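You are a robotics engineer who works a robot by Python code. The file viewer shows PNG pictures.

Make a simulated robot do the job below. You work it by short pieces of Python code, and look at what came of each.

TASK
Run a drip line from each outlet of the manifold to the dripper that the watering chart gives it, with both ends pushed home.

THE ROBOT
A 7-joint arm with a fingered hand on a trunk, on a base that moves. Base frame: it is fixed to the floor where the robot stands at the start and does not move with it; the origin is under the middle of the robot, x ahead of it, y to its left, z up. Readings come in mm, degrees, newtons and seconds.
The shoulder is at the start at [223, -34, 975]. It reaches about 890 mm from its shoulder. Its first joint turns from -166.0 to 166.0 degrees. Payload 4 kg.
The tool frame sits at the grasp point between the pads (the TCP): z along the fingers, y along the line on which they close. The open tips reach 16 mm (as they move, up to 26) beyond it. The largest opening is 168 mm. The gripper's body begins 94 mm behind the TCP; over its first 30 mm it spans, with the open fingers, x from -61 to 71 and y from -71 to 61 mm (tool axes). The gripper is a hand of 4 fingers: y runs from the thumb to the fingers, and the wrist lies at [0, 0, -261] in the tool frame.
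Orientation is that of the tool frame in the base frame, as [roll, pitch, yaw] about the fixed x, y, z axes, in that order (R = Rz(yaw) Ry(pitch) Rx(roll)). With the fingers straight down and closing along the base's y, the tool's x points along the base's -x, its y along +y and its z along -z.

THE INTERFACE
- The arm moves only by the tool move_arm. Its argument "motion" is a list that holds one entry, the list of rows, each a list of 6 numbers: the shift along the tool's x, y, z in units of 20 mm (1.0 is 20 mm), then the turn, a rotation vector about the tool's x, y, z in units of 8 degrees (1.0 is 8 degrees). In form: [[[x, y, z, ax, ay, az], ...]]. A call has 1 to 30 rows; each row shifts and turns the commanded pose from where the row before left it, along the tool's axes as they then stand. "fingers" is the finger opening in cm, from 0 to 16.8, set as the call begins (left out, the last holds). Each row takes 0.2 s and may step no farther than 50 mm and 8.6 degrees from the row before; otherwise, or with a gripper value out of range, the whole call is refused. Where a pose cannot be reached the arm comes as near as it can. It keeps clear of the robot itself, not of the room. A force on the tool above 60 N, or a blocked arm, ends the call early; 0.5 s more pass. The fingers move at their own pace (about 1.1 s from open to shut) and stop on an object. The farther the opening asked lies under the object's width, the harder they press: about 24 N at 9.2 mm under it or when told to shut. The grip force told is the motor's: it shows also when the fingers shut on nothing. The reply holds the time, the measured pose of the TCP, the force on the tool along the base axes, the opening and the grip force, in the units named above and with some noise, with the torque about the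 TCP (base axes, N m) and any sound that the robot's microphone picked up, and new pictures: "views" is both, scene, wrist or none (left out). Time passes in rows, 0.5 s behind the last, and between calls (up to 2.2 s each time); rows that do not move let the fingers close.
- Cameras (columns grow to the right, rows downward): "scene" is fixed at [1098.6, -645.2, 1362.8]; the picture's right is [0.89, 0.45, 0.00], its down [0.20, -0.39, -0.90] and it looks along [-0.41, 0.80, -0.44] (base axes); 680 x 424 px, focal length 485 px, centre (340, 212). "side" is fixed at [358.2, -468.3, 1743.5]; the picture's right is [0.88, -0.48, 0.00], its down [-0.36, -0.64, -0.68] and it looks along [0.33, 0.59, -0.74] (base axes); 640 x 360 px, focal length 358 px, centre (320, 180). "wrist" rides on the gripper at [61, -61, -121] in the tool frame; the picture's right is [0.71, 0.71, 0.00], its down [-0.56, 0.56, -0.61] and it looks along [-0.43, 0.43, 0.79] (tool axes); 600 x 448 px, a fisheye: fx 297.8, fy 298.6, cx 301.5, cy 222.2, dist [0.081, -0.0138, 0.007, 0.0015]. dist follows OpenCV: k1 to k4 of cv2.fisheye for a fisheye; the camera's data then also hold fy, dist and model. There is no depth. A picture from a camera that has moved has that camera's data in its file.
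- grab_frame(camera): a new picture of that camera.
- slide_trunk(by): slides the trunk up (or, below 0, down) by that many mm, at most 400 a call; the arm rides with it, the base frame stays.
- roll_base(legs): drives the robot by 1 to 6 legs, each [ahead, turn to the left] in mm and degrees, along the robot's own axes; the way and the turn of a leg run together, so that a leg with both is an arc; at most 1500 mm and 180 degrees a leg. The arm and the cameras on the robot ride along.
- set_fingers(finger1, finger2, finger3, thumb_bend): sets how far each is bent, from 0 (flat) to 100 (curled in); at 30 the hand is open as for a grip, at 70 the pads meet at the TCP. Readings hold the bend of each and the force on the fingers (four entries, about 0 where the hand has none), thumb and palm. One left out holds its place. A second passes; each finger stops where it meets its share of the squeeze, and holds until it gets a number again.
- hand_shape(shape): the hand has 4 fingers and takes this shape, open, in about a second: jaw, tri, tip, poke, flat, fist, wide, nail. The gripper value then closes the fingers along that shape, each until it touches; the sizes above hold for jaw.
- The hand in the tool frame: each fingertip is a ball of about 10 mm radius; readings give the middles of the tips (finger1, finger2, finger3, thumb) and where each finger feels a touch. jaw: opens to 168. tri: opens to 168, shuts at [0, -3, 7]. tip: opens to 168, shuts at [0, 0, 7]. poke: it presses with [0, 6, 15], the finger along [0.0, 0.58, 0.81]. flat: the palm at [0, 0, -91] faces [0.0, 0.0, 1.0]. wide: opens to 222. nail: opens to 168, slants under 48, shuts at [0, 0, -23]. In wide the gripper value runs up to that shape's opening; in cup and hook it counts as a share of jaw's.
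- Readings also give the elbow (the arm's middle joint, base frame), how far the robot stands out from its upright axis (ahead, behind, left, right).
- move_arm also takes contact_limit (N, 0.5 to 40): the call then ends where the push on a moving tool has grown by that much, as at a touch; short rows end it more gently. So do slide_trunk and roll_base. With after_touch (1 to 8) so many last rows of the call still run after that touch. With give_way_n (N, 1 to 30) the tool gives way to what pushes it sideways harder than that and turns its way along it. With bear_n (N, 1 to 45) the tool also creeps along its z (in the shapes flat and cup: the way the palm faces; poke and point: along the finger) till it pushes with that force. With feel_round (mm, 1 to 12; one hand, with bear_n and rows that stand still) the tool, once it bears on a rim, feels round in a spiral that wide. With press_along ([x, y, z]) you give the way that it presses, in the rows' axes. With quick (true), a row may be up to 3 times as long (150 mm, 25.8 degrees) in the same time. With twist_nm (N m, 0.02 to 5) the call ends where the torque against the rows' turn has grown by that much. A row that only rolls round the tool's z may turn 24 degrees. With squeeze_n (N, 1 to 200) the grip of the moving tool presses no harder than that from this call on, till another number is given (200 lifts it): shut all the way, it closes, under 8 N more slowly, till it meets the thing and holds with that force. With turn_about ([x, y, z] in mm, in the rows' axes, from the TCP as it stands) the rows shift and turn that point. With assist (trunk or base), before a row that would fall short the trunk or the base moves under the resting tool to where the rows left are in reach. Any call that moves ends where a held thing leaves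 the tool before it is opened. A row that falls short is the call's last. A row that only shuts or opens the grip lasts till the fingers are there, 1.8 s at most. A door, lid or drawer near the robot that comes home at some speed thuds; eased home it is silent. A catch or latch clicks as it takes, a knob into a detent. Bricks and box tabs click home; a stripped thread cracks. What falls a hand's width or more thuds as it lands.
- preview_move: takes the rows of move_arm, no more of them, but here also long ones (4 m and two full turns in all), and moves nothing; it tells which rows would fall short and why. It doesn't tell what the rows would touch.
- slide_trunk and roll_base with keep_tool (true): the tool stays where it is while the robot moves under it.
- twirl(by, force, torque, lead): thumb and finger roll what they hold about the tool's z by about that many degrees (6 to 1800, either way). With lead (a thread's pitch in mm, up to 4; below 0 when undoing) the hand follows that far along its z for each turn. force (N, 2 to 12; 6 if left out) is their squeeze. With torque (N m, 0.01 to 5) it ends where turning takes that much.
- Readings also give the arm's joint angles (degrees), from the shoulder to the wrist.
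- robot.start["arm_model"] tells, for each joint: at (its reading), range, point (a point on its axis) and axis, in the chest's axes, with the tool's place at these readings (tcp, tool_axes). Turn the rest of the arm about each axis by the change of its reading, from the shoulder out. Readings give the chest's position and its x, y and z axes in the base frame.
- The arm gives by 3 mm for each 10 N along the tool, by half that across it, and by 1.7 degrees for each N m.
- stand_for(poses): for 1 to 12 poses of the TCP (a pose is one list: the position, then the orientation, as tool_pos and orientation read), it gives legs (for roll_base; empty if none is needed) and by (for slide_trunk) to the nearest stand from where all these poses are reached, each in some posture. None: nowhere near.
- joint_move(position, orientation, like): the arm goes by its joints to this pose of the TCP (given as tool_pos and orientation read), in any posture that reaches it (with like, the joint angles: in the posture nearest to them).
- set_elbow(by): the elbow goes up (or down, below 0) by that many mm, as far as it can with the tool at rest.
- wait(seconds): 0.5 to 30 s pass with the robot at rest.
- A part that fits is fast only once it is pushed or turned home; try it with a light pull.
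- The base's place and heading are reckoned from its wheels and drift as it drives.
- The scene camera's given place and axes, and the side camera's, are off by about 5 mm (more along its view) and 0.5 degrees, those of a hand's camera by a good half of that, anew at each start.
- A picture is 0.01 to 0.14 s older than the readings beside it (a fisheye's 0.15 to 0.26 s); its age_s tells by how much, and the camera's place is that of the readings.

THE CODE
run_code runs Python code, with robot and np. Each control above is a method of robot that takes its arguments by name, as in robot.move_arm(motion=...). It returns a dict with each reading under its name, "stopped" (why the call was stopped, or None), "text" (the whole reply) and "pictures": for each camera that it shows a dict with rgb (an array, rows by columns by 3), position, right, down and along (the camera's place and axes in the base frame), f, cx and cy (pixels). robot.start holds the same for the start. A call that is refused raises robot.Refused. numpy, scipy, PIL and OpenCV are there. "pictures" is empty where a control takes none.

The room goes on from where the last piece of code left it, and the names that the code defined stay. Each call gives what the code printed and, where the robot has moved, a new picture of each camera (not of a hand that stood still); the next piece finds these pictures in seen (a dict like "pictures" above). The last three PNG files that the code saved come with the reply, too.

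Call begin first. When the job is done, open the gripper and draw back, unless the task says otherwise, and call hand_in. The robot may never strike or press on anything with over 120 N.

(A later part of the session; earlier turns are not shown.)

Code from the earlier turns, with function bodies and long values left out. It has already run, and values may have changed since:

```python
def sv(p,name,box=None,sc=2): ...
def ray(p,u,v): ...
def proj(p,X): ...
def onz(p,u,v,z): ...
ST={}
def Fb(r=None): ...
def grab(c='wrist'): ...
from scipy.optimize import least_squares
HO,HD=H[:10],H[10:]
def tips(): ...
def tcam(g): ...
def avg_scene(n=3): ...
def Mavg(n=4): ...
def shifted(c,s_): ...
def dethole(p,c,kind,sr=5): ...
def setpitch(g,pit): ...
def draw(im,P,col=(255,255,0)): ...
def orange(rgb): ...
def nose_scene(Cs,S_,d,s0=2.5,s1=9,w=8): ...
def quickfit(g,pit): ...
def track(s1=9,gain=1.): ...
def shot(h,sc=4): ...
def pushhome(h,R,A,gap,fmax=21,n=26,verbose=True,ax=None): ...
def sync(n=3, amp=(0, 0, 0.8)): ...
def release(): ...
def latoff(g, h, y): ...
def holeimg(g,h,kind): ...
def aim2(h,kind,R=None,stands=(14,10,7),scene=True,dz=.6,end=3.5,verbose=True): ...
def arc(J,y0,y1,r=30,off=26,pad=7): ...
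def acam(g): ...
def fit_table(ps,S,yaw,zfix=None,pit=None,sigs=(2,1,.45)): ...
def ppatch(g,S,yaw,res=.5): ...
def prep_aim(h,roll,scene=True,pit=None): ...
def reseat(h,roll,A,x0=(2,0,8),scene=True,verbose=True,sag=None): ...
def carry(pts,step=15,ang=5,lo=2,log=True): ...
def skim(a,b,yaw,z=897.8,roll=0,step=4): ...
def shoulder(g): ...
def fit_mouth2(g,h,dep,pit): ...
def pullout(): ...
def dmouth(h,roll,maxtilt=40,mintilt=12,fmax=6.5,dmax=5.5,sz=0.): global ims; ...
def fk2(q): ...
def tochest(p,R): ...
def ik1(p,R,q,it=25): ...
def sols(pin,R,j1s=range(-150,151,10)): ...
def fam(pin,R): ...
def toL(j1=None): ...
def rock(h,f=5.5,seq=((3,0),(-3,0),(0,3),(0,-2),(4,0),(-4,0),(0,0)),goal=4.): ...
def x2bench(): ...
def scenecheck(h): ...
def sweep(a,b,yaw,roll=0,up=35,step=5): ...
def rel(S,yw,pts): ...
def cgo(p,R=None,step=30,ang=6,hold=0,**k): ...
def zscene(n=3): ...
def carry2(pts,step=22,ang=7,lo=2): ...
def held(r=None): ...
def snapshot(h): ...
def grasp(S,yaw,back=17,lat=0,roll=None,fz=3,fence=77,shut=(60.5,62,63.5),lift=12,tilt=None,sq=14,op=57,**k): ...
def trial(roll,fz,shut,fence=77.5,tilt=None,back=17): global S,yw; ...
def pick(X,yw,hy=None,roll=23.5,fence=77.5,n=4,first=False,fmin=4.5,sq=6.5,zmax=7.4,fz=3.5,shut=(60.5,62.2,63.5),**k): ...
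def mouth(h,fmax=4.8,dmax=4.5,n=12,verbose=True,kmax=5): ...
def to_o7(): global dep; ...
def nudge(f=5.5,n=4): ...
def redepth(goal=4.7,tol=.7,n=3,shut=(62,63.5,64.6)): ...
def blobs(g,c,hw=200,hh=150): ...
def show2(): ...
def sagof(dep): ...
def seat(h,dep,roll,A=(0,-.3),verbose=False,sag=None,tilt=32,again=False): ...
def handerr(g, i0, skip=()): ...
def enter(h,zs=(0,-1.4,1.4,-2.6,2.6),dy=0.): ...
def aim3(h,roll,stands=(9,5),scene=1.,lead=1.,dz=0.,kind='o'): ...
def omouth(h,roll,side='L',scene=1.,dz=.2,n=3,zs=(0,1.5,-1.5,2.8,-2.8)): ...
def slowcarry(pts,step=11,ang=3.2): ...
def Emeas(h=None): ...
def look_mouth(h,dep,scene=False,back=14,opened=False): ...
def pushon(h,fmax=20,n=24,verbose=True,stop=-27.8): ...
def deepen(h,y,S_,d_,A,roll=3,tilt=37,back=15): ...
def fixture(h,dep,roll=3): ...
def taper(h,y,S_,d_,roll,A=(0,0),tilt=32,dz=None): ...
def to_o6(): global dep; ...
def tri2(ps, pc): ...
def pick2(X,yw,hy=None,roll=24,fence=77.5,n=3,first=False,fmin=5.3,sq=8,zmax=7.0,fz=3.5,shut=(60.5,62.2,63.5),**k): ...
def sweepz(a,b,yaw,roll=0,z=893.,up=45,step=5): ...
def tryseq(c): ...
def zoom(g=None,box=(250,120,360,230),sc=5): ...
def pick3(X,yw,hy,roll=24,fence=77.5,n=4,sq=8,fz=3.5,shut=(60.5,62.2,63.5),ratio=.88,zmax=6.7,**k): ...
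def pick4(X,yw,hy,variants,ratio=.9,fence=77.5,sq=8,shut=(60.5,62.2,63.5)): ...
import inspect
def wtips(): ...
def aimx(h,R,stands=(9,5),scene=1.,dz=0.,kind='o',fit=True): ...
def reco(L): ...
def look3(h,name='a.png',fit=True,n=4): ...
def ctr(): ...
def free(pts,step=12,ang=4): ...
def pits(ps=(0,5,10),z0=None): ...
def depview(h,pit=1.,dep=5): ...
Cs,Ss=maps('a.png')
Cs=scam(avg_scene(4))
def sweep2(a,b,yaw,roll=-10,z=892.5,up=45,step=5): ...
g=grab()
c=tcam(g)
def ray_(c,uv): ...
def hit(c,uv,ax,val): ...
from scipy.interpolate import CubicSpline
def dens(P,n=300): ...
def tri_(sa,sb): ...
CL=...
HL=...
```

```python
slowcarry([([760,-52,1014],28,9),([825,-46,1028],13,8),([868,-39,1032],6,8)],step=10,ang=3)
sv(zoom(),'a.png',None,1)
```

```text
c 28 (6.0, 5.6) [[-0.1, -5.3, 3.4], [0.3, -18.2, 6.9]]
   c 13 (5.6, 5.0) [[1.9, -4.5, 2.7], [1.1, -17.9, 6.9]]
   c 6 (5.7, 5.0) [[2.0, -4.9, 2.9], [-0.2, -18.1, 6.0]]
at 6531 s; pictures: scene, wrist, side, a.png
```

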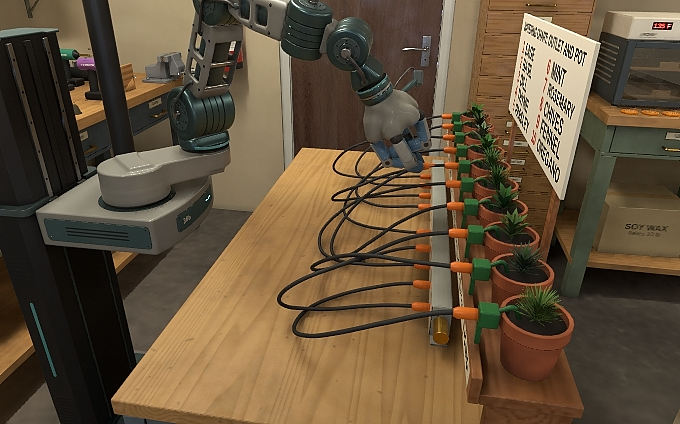

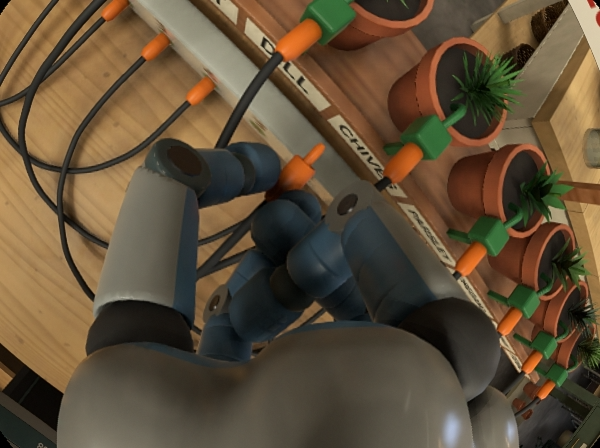

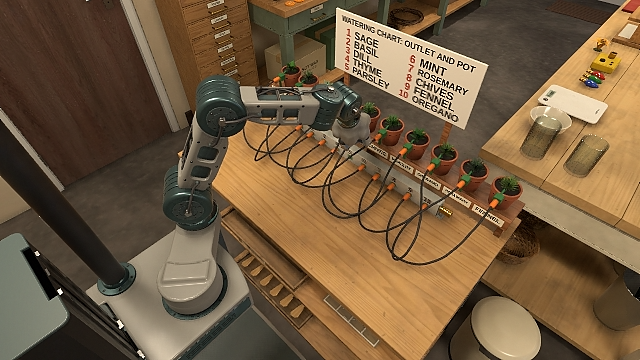

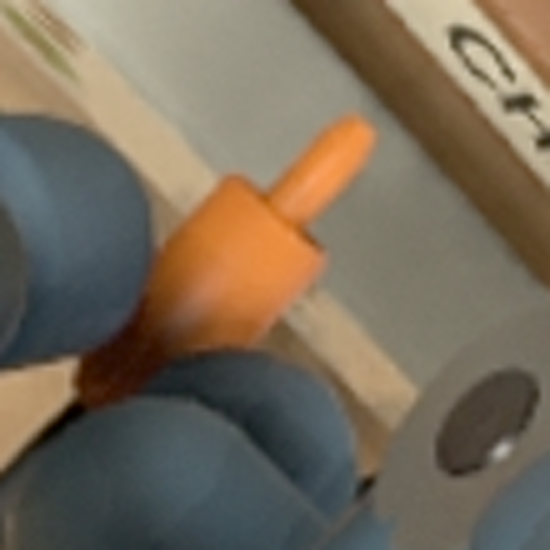

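```python
slowcarry([([868,-38,1008],5,9),([868,-36,985],4,10)],step=7,ang=3);print(Fb(),ST['r']['finger forces'])
sv(zoom(),'a.png',None,1)
```

```text
c 5 (5.8, 5.1) [[0.7, -4.4, 3.2], [-0.6, -18.1, 7.4]]
   c 4 (6.0, 5.3) [[0.9, -5.3, 3.0], [0.1, -18.2, 7.0]]
[0.5 0.4 0.6] [0.1, 0.1, 6.0, 0.1, 5.3, 0.0]
at 6534 s; pictures: scene, wrist, side, a.png
```

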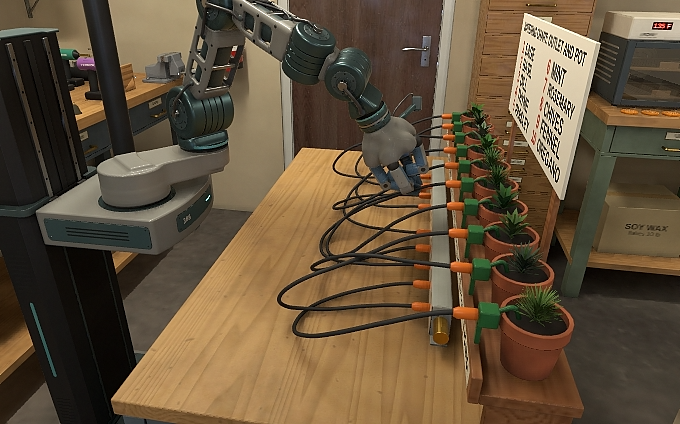

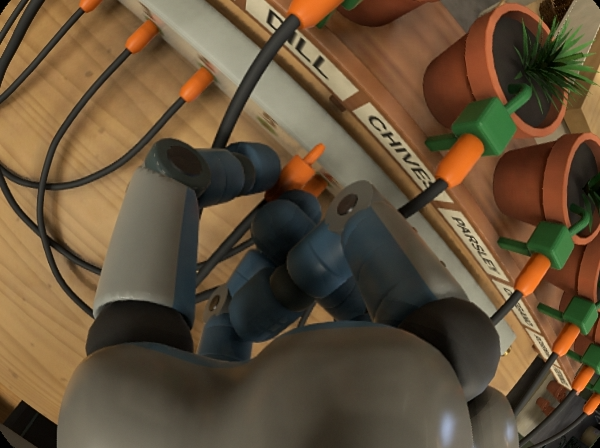

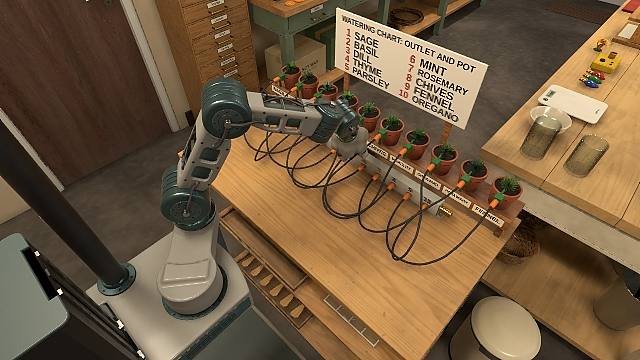

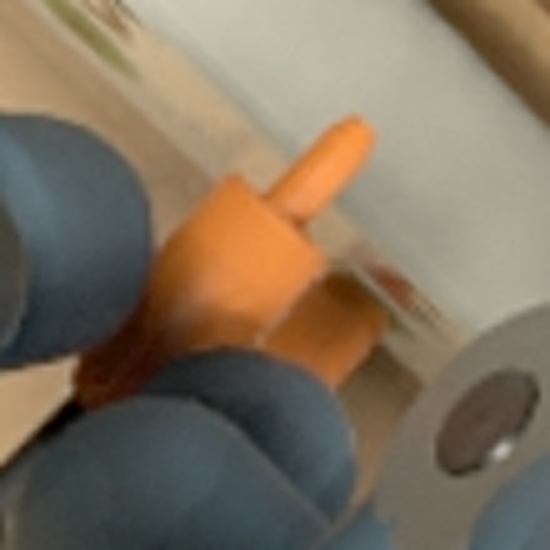

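```python
slowcarry([([868,-52,986],3,11),([868,-67,985],2,12)],step=6,ang=3);print(Fb(),ST['r']['finger forces'])
sv(grab('scene'),'a.png',(310,100,480,270),5)
```

```text
c 3 (5.9, 5.4) [[1.0, -5.0, 2.3], [0.2, -18.1, 6.9]]
   c 2 (6.1, 5.5) [[0.9, -5.0, 2.5], [0.2, -17.8, 7.0]]
[0.6 0.  0.5] [0.0, 0.1, 6.1, 0.0, 5.5, 0.0]
at 6537 s; pictures: scene, wrist, side, a.png
```

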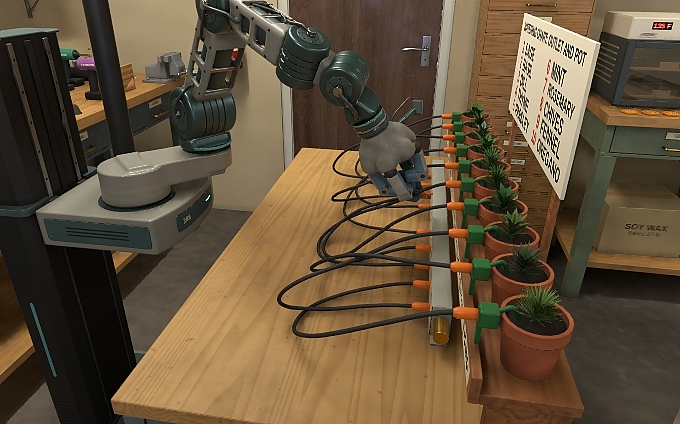

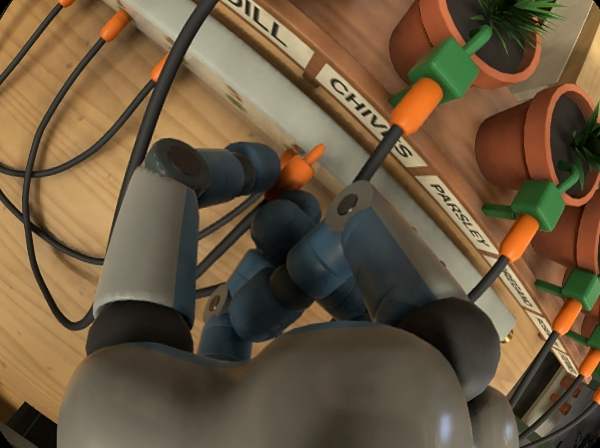

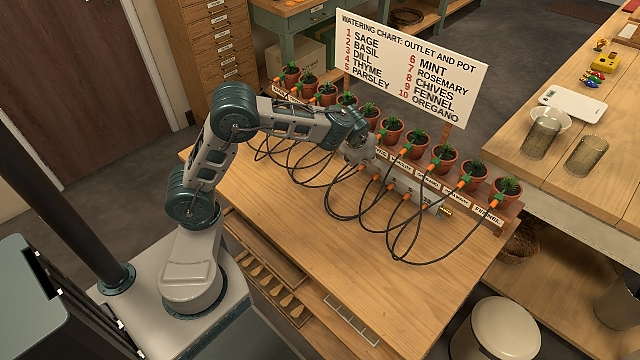

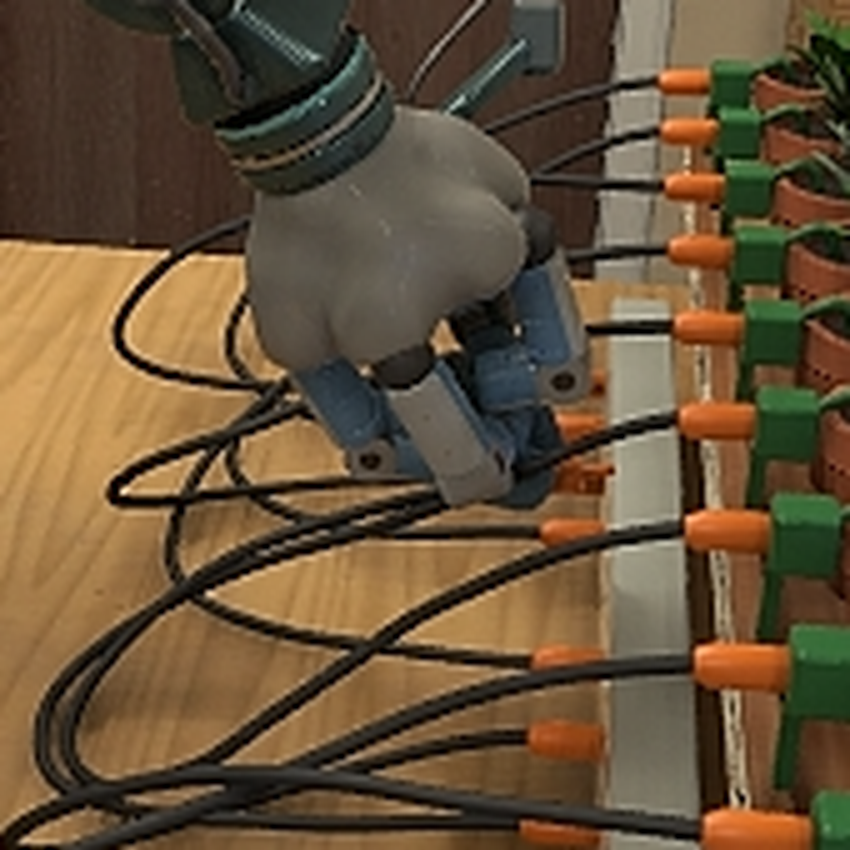

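```python
slowcarry([([867,-66,966],2,10),([865,-50,962],1,4),([863,-25,962],0,0)],step=6,ang=2.5);print(Fb(),ST['r']['finger forces'])
sv(grab('scene'),'a.png',(310,100,480,270),5)
```

```text
c 2 (6.0, 5.6) [[1.3, -5.5, 2.8], [0.1, -16.9, 6.7]]
   c 1 (6.1, 5.7) [[1.9, -4.6, 3.0], [0.2, -17.7, 7.4]]
   c 0 (6.3, 5.6) [[0.7, -5.6, 3.4], [-0.1, -17.7, 6.9]]
[-0.2 -0.7  0.1] [0.1, 0.0, 6.3, 0.1, 5.6, 0.0]
at 6541 s; pictures: scene, wrist, side, a.png
```

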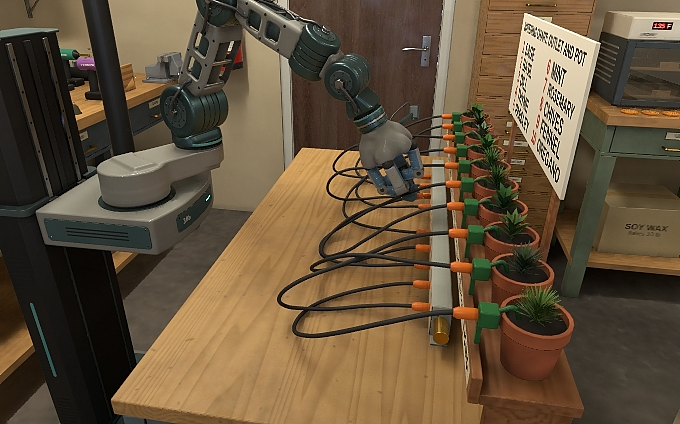

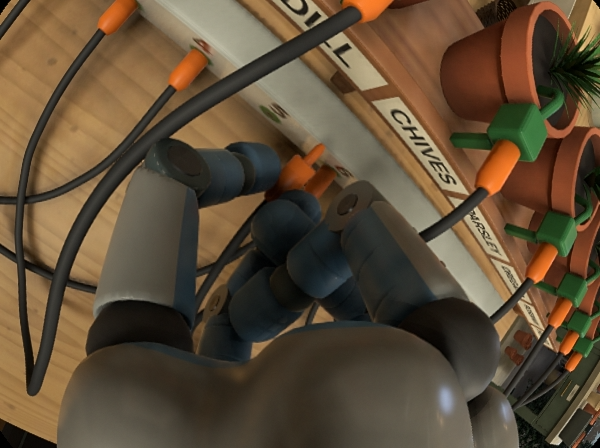

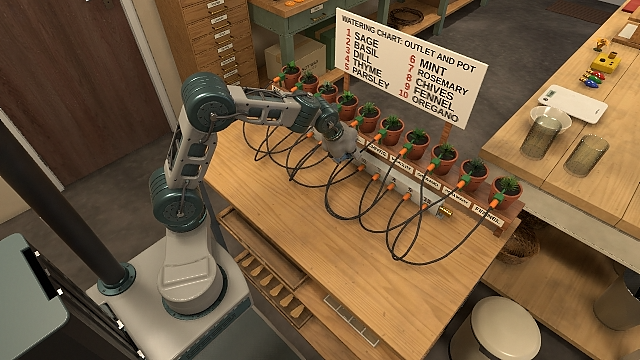

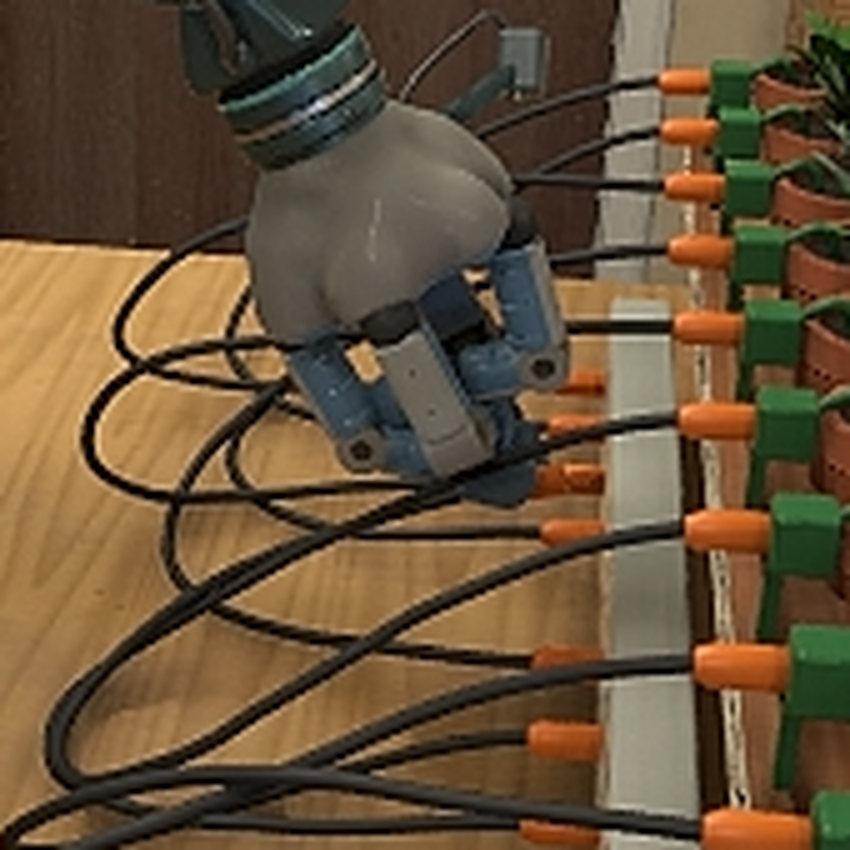

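```python
slowcarry([([861,-3,960],0,0),([857,0,940],0,3)],step=6,ang=2.5);print(Fb(),ST['r']['finger forces'])
sv(grab('scene'),'a.png',(310,100,480,270),5)
```

```text
c 0 (6.1, 5.6) [[1.0, -4.8, 3.0], [-0.1, -17.5, 7.5]]
   c 0 (6.1, 5.6) [[1.3, -5.1, 3.3], [-0.3, -18.2, 7.5]]
[-0.5 -0.6 -0.1] [0.0, 0.1, 6.1, 0.0, 5.6, 0.0]
at 6543 s; pictures: scene, wrist, side, a.png
```

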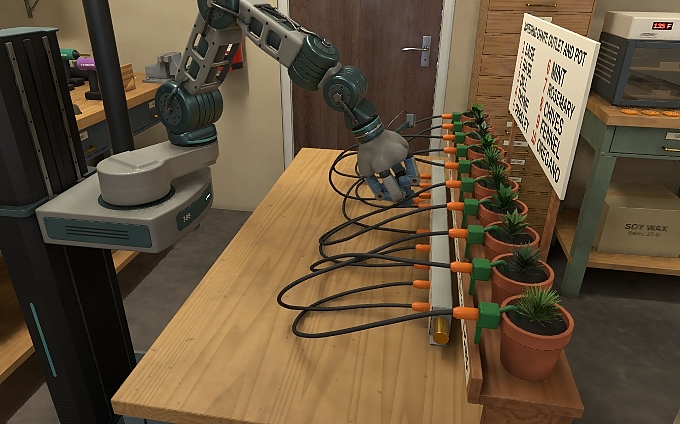

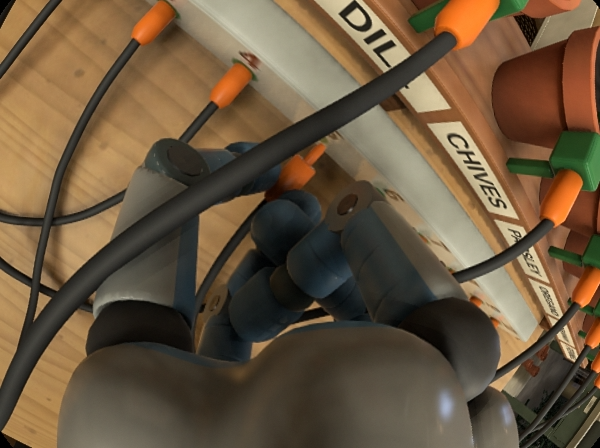

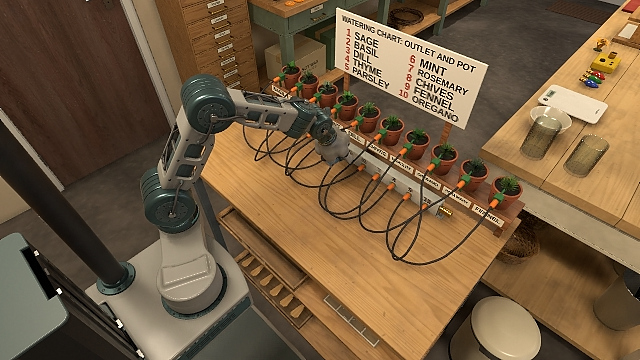

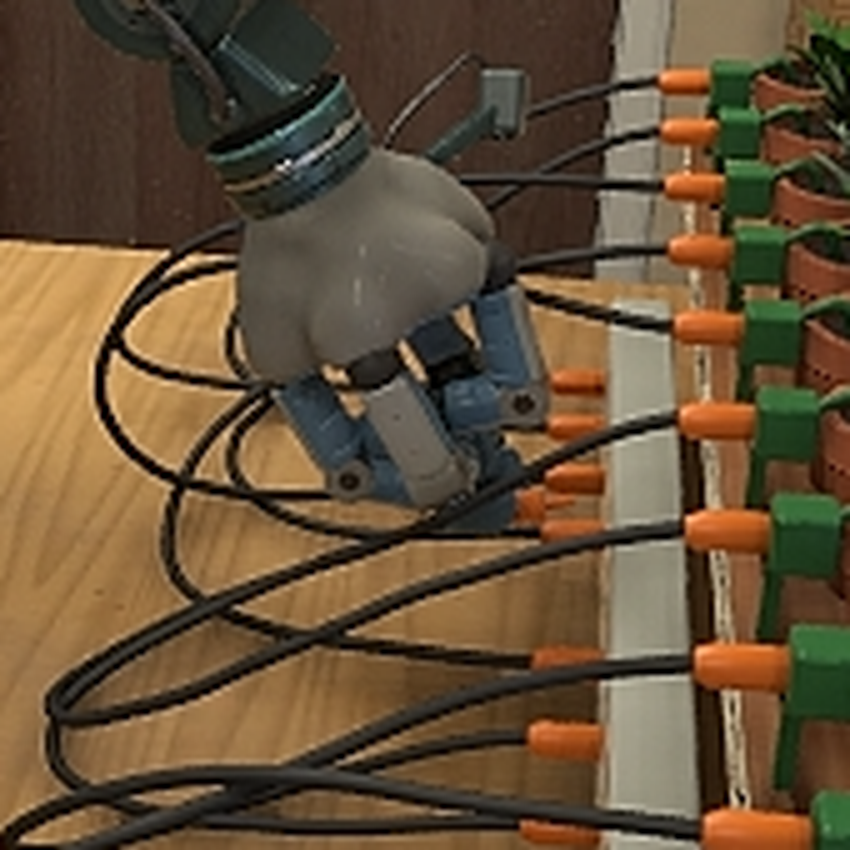

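```python
slowcarry([([857,8,962],0,0),([857,10,975],0,-2)],step=6,ang=2.5);print(Fb(),ST['r']['finger forces'])
sv(grab('scene'),'a.png',(310,100,480,270),5)
```

```text
c 0 (6.1, 5.6) [[1.2, -5.5, 3.7], [0.1, -18.6, 7.5]]
   c 0 (6.2, 5.6) [[2.0, -6.1, 3.2], [0.2, -18.0, 6.7]]
[ 0.6 -0.6  0.4] [0.1, 0.0, 6.2, 0.1, 5.6, 0.0]
at 6546 s; pictures: scene, wrist, side, a.png
```

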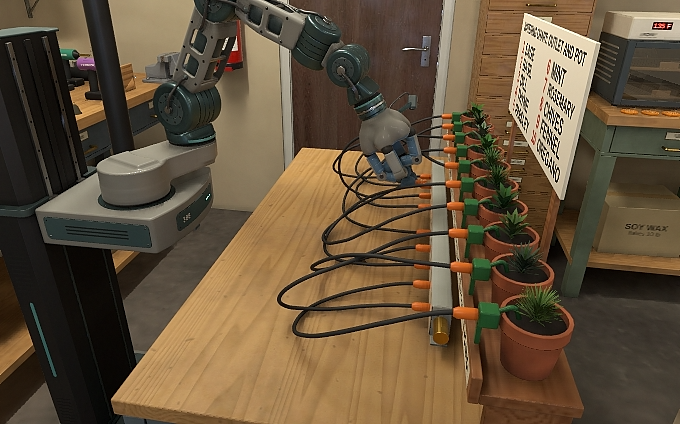

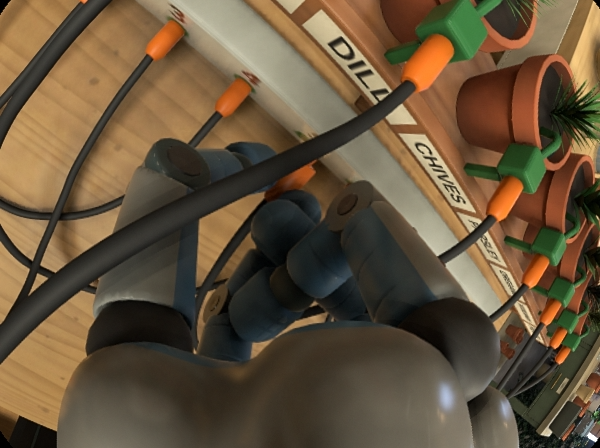

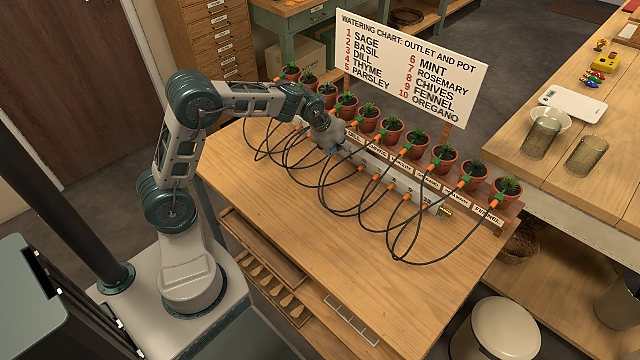

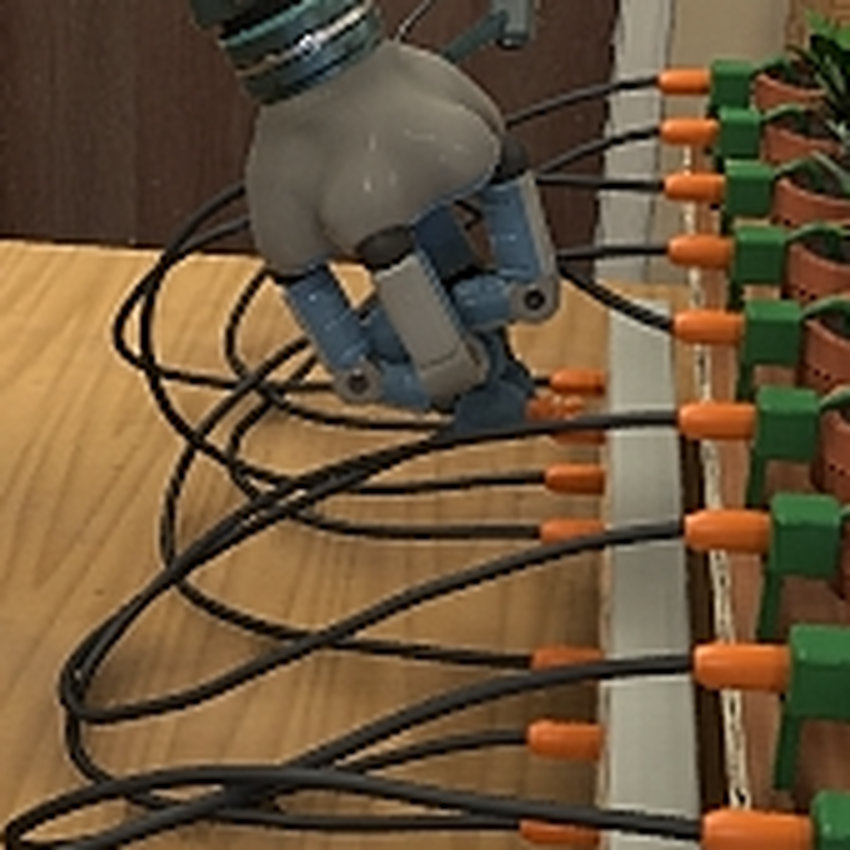

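```python
slowcarry([([856,6,950],0,0),([854,4,928],0,2)],step=6,ang=2.5);print(Fb(),ST['r']['finger forces'])
sv(grab('scene'),'a.png',(310,100,480,270),5)
```

```text
c 0 (6.0, 5.5) [[0.5, -5.1, 2.5], [-0.7, -18.0, 7.0]]
   c 0 (6.1, 5.6) [[0.5, -4.9, 2.8], [0.1, -17.3, 6.9]]
[-0.1  1.   0.1] [0.1, 0.0, 6.1, 0.0, 5.6, 0.0]
at 6548 s; pictures: scene, wrist, side, a.png
```

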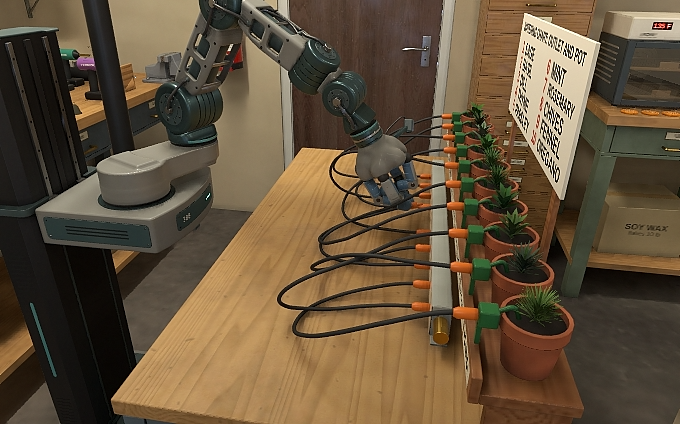

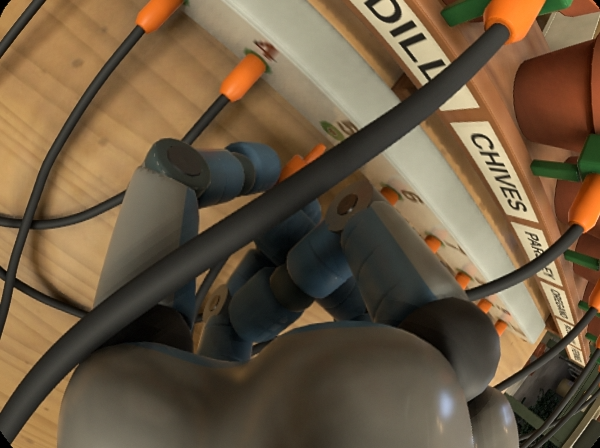

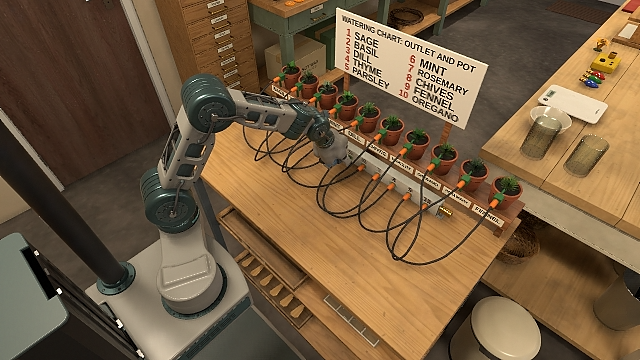

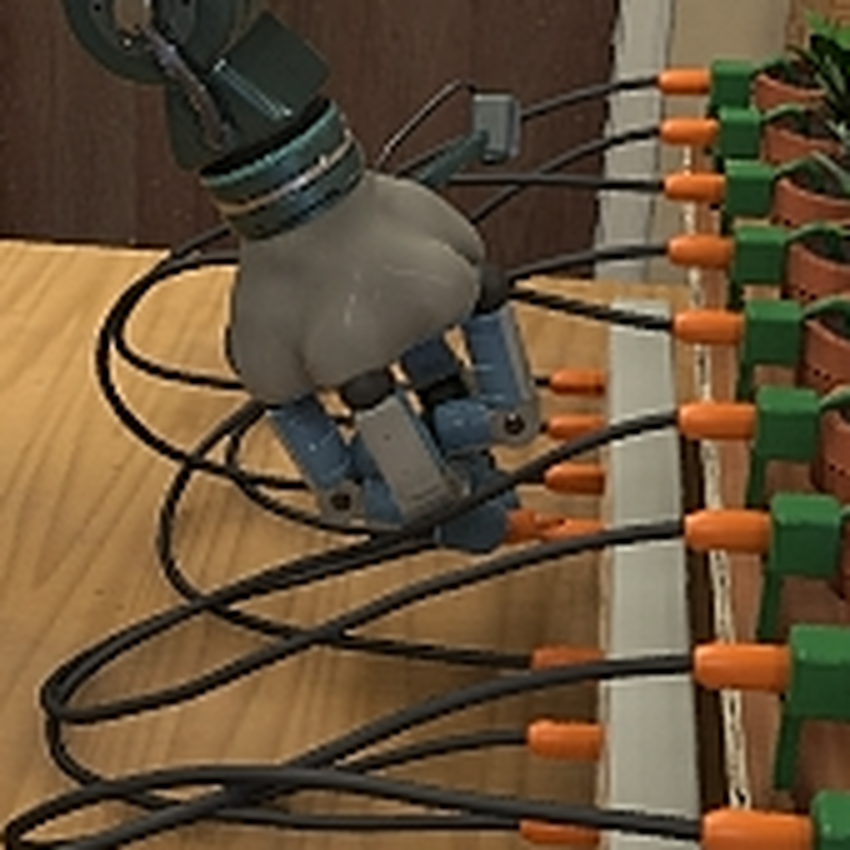

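```python
sv(grab('side'),'a.png',(290,110,410,240),8);sv(avg_scene(4),'b.png',(340,160,470,260),8);sv(zoom(),'c.png',None,1)
```

```text
at 6548 s; pictures: a.png, b.png, c.png
```

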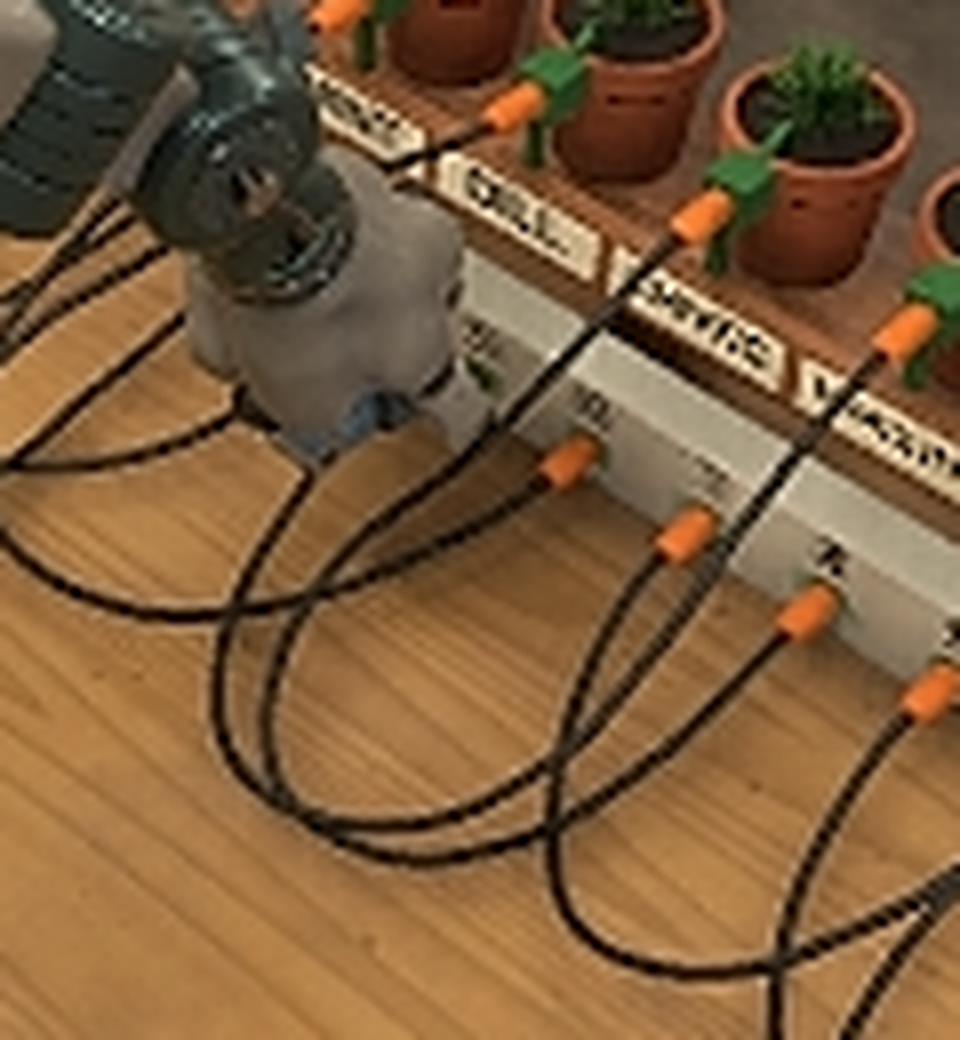

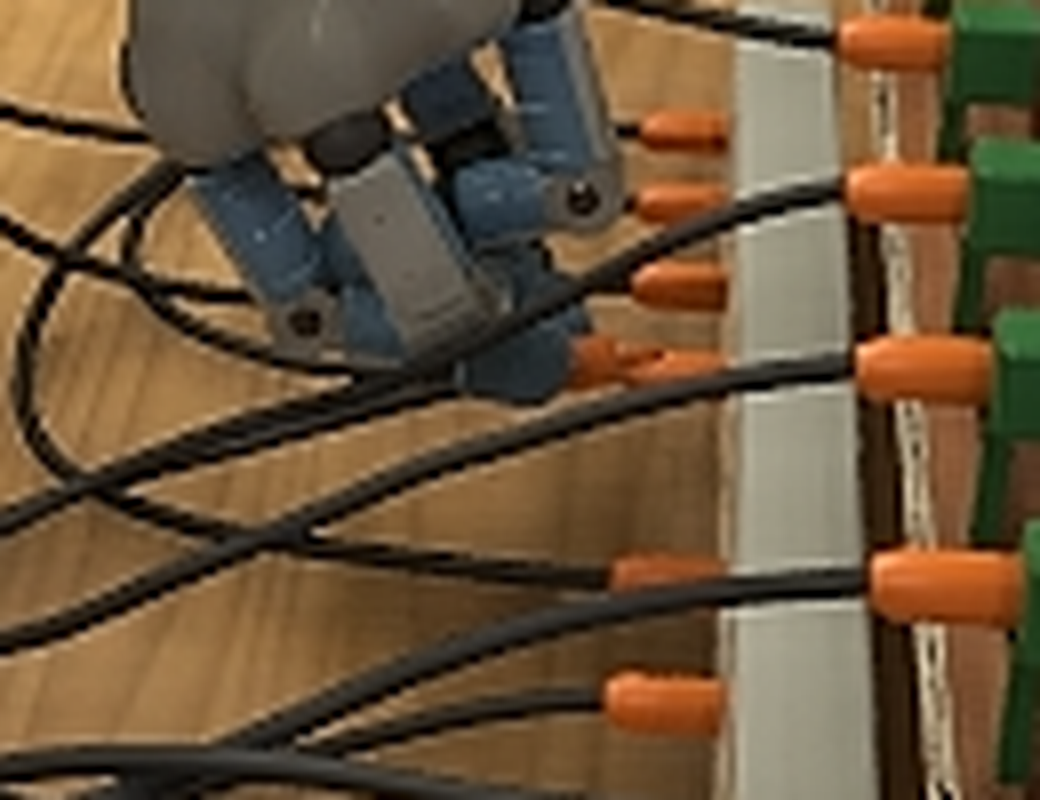

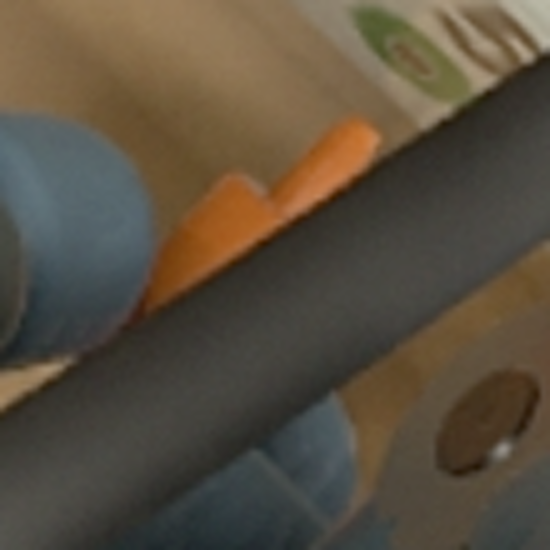

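```python
slowcarry([([853,8,955],0,2),([850,22,976],0,4),([848,25,955],0,5),([848,25,932],0,5)],step=6,ang=2.5);print(Fb(),ST['r']['finger forces'])
sv(grab('scene'),'a.png',(310,100,480,270),5)
```

```text
c 0 (6.1, 5.6) [[1.1, -4.9, 3.0], [0.5, -18.7, 7.1]]
   c 0 (6.2, 5.6) [[0.9, -5.5, 2.4], [-0.2, -17.5, 6.3]]
   c 0 (6.0, 5.5) [[1.2, -5.5, 2.5], [0.9, -17.6, 7.3]]
   c 0 (6.0, 5.5) [[0.7, -5.4, 3.3], [-0.9, -17.5, 6.4]]
[0.3 0.  0.1] [0.0, 0.0, 6.0, 0.0, 5.5, 0.0]
at 6554 s; pictures: scene, wrist, side, a.png
```

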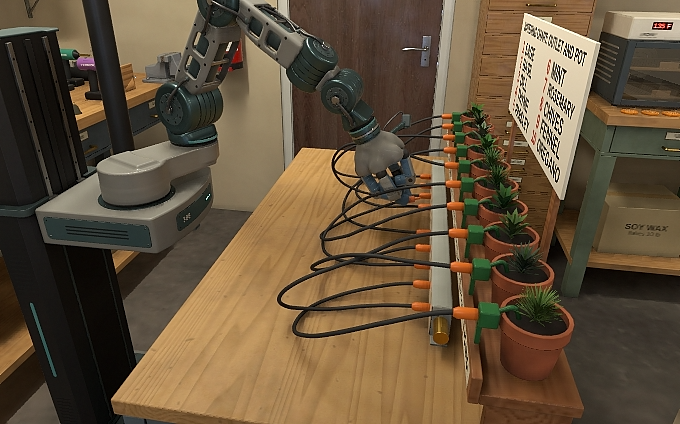

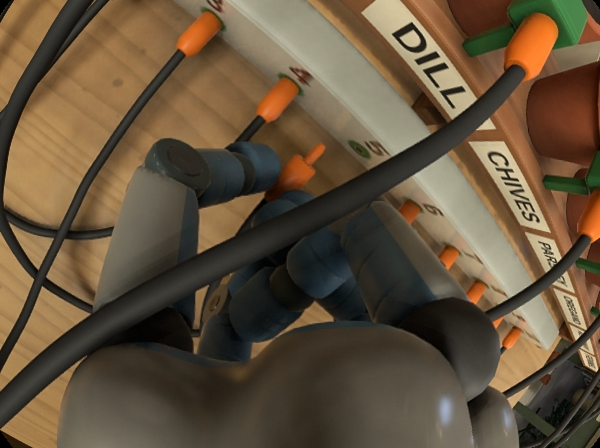

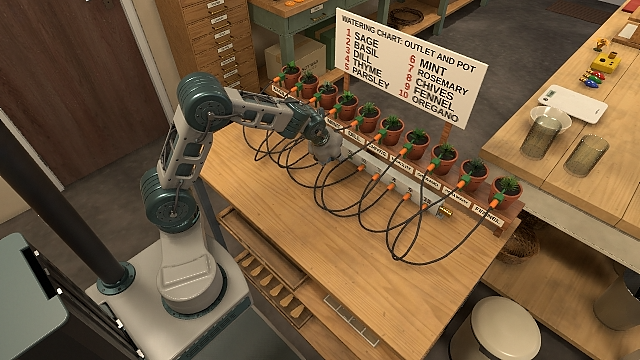

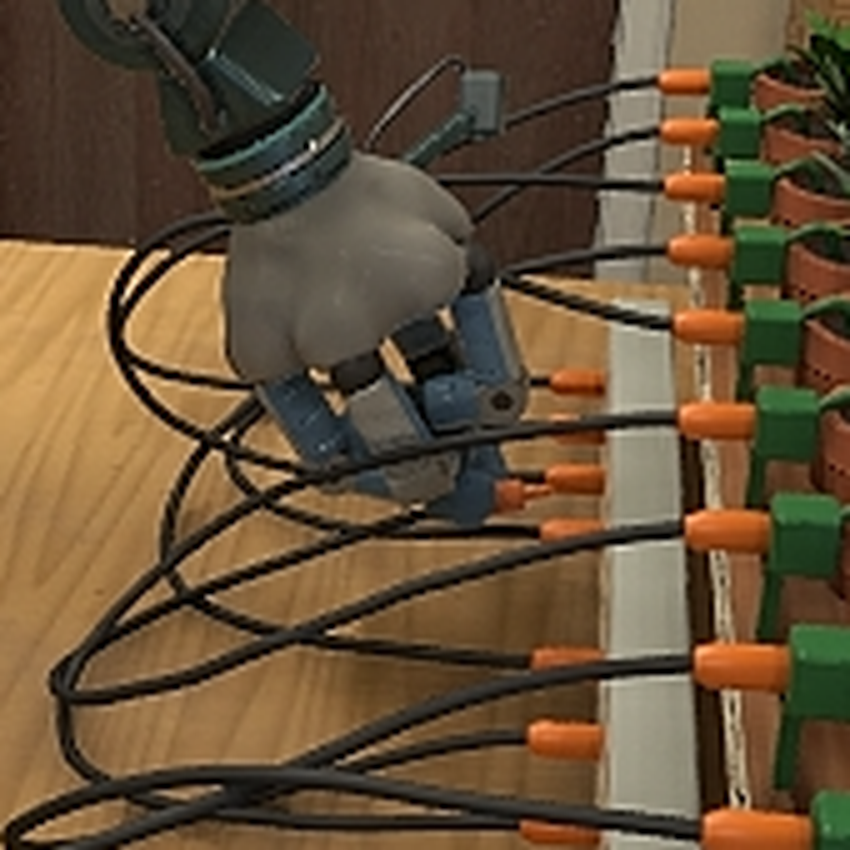

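```python
slowcarry([([845,8,918],0,8),([842,-12.3,903],0,10)],step=6,ang=2.5);cgo(ST['cp'],hold=2);print(Fb(),ST['r']['finger forces'])
XS=pits((5,12,19))
```

```text
c 0 (5.9, 5.5) [[1.6, -4.2, 3.1], [0.3, -17.9, 6.3]]
   c 0 (5.9, 5.5) [[1.8, -5.1, 2.5], [-0.1, -18.2, 6.9]]
[0.3 0.1 0.7] [0.0, 0.1, 5.9, 0.1, 5.5, 0.0]
q [ 3.1 12.3  0.5]
[ 3.1 12.5  0.2 -2.   5.  17. ] world [-0.7  5.1] scene -0.2 rms nan
[ 3.1 12.5  0.2 -2.  12.  17. ] world [ 0.8 11.9] scene -3.1 rms nan
[ 3.1 12.5  0.2 -2.  19.  17. ] world [ 2.4 18.7] scene -5.6 rms nan
at 6558 s; pictures: scene, wrist, side, a.png
```

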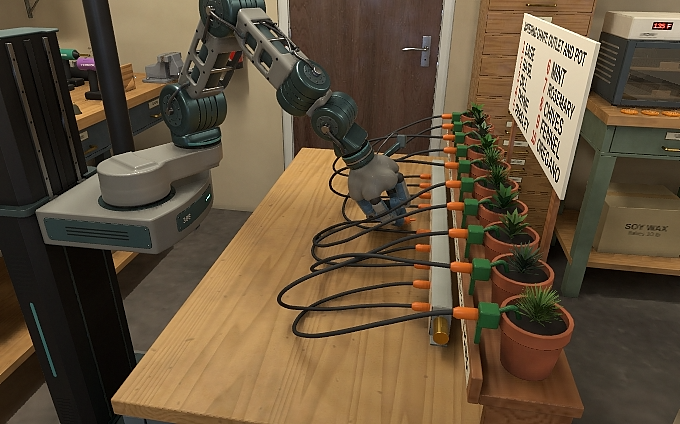

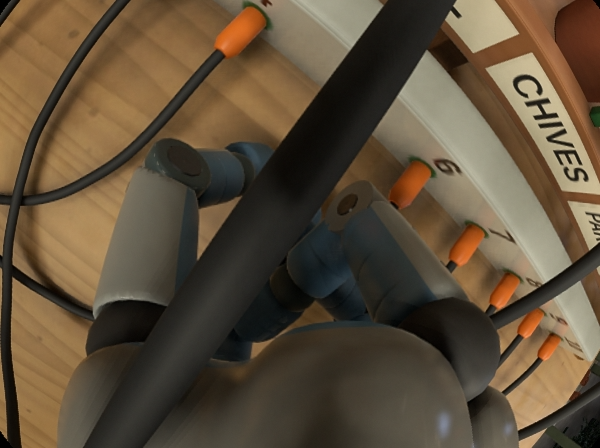

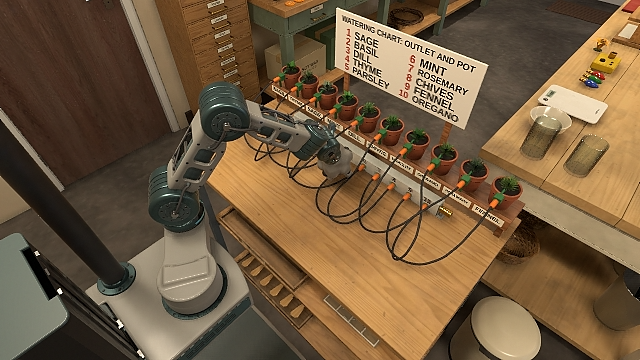

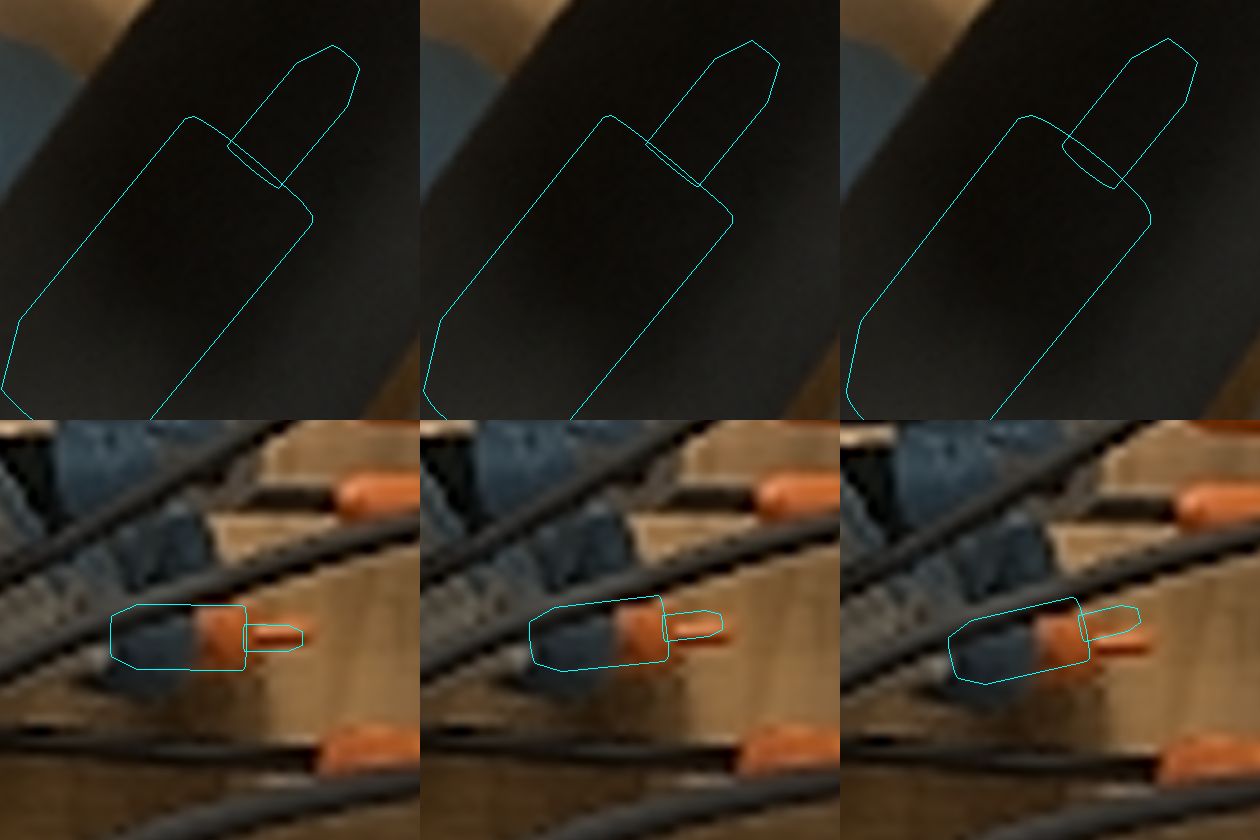

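```python
slowcarry([([860,-12.3,901],0,5)],step=5,ang=2);cgo(ST['cp'],hold=2);print(Fb(),ST['r']['finger forces'])
XS=pits((0,5,10))
```

```text
c 0 (6.1, 5.6) [[1.1, -5.5, 3.2], [0.3, -18.0, 6.9]]
[0.1 0.5 0.1] [0.0, 0.0, 6.1, 0.0, 5.6, 0.0]
q [ 3.  12.3  0.6]
[ 3.  12.4  0.2 -3.5  0.  19.3] world [-3.4  1. ] scene 2.5 rms 0.119
[ 3.  12.3  0.2 -3.8  5.  19.1] world [-2.1  5.9] scene 0.1 rms 0.107
[ 3.  12.4  0.2 -4.4 10.  19.1] world [-1.1 10.8] scene -2.3 rms 0.113
at 6561 s; pictures: scene, wrist, side, a.png
```

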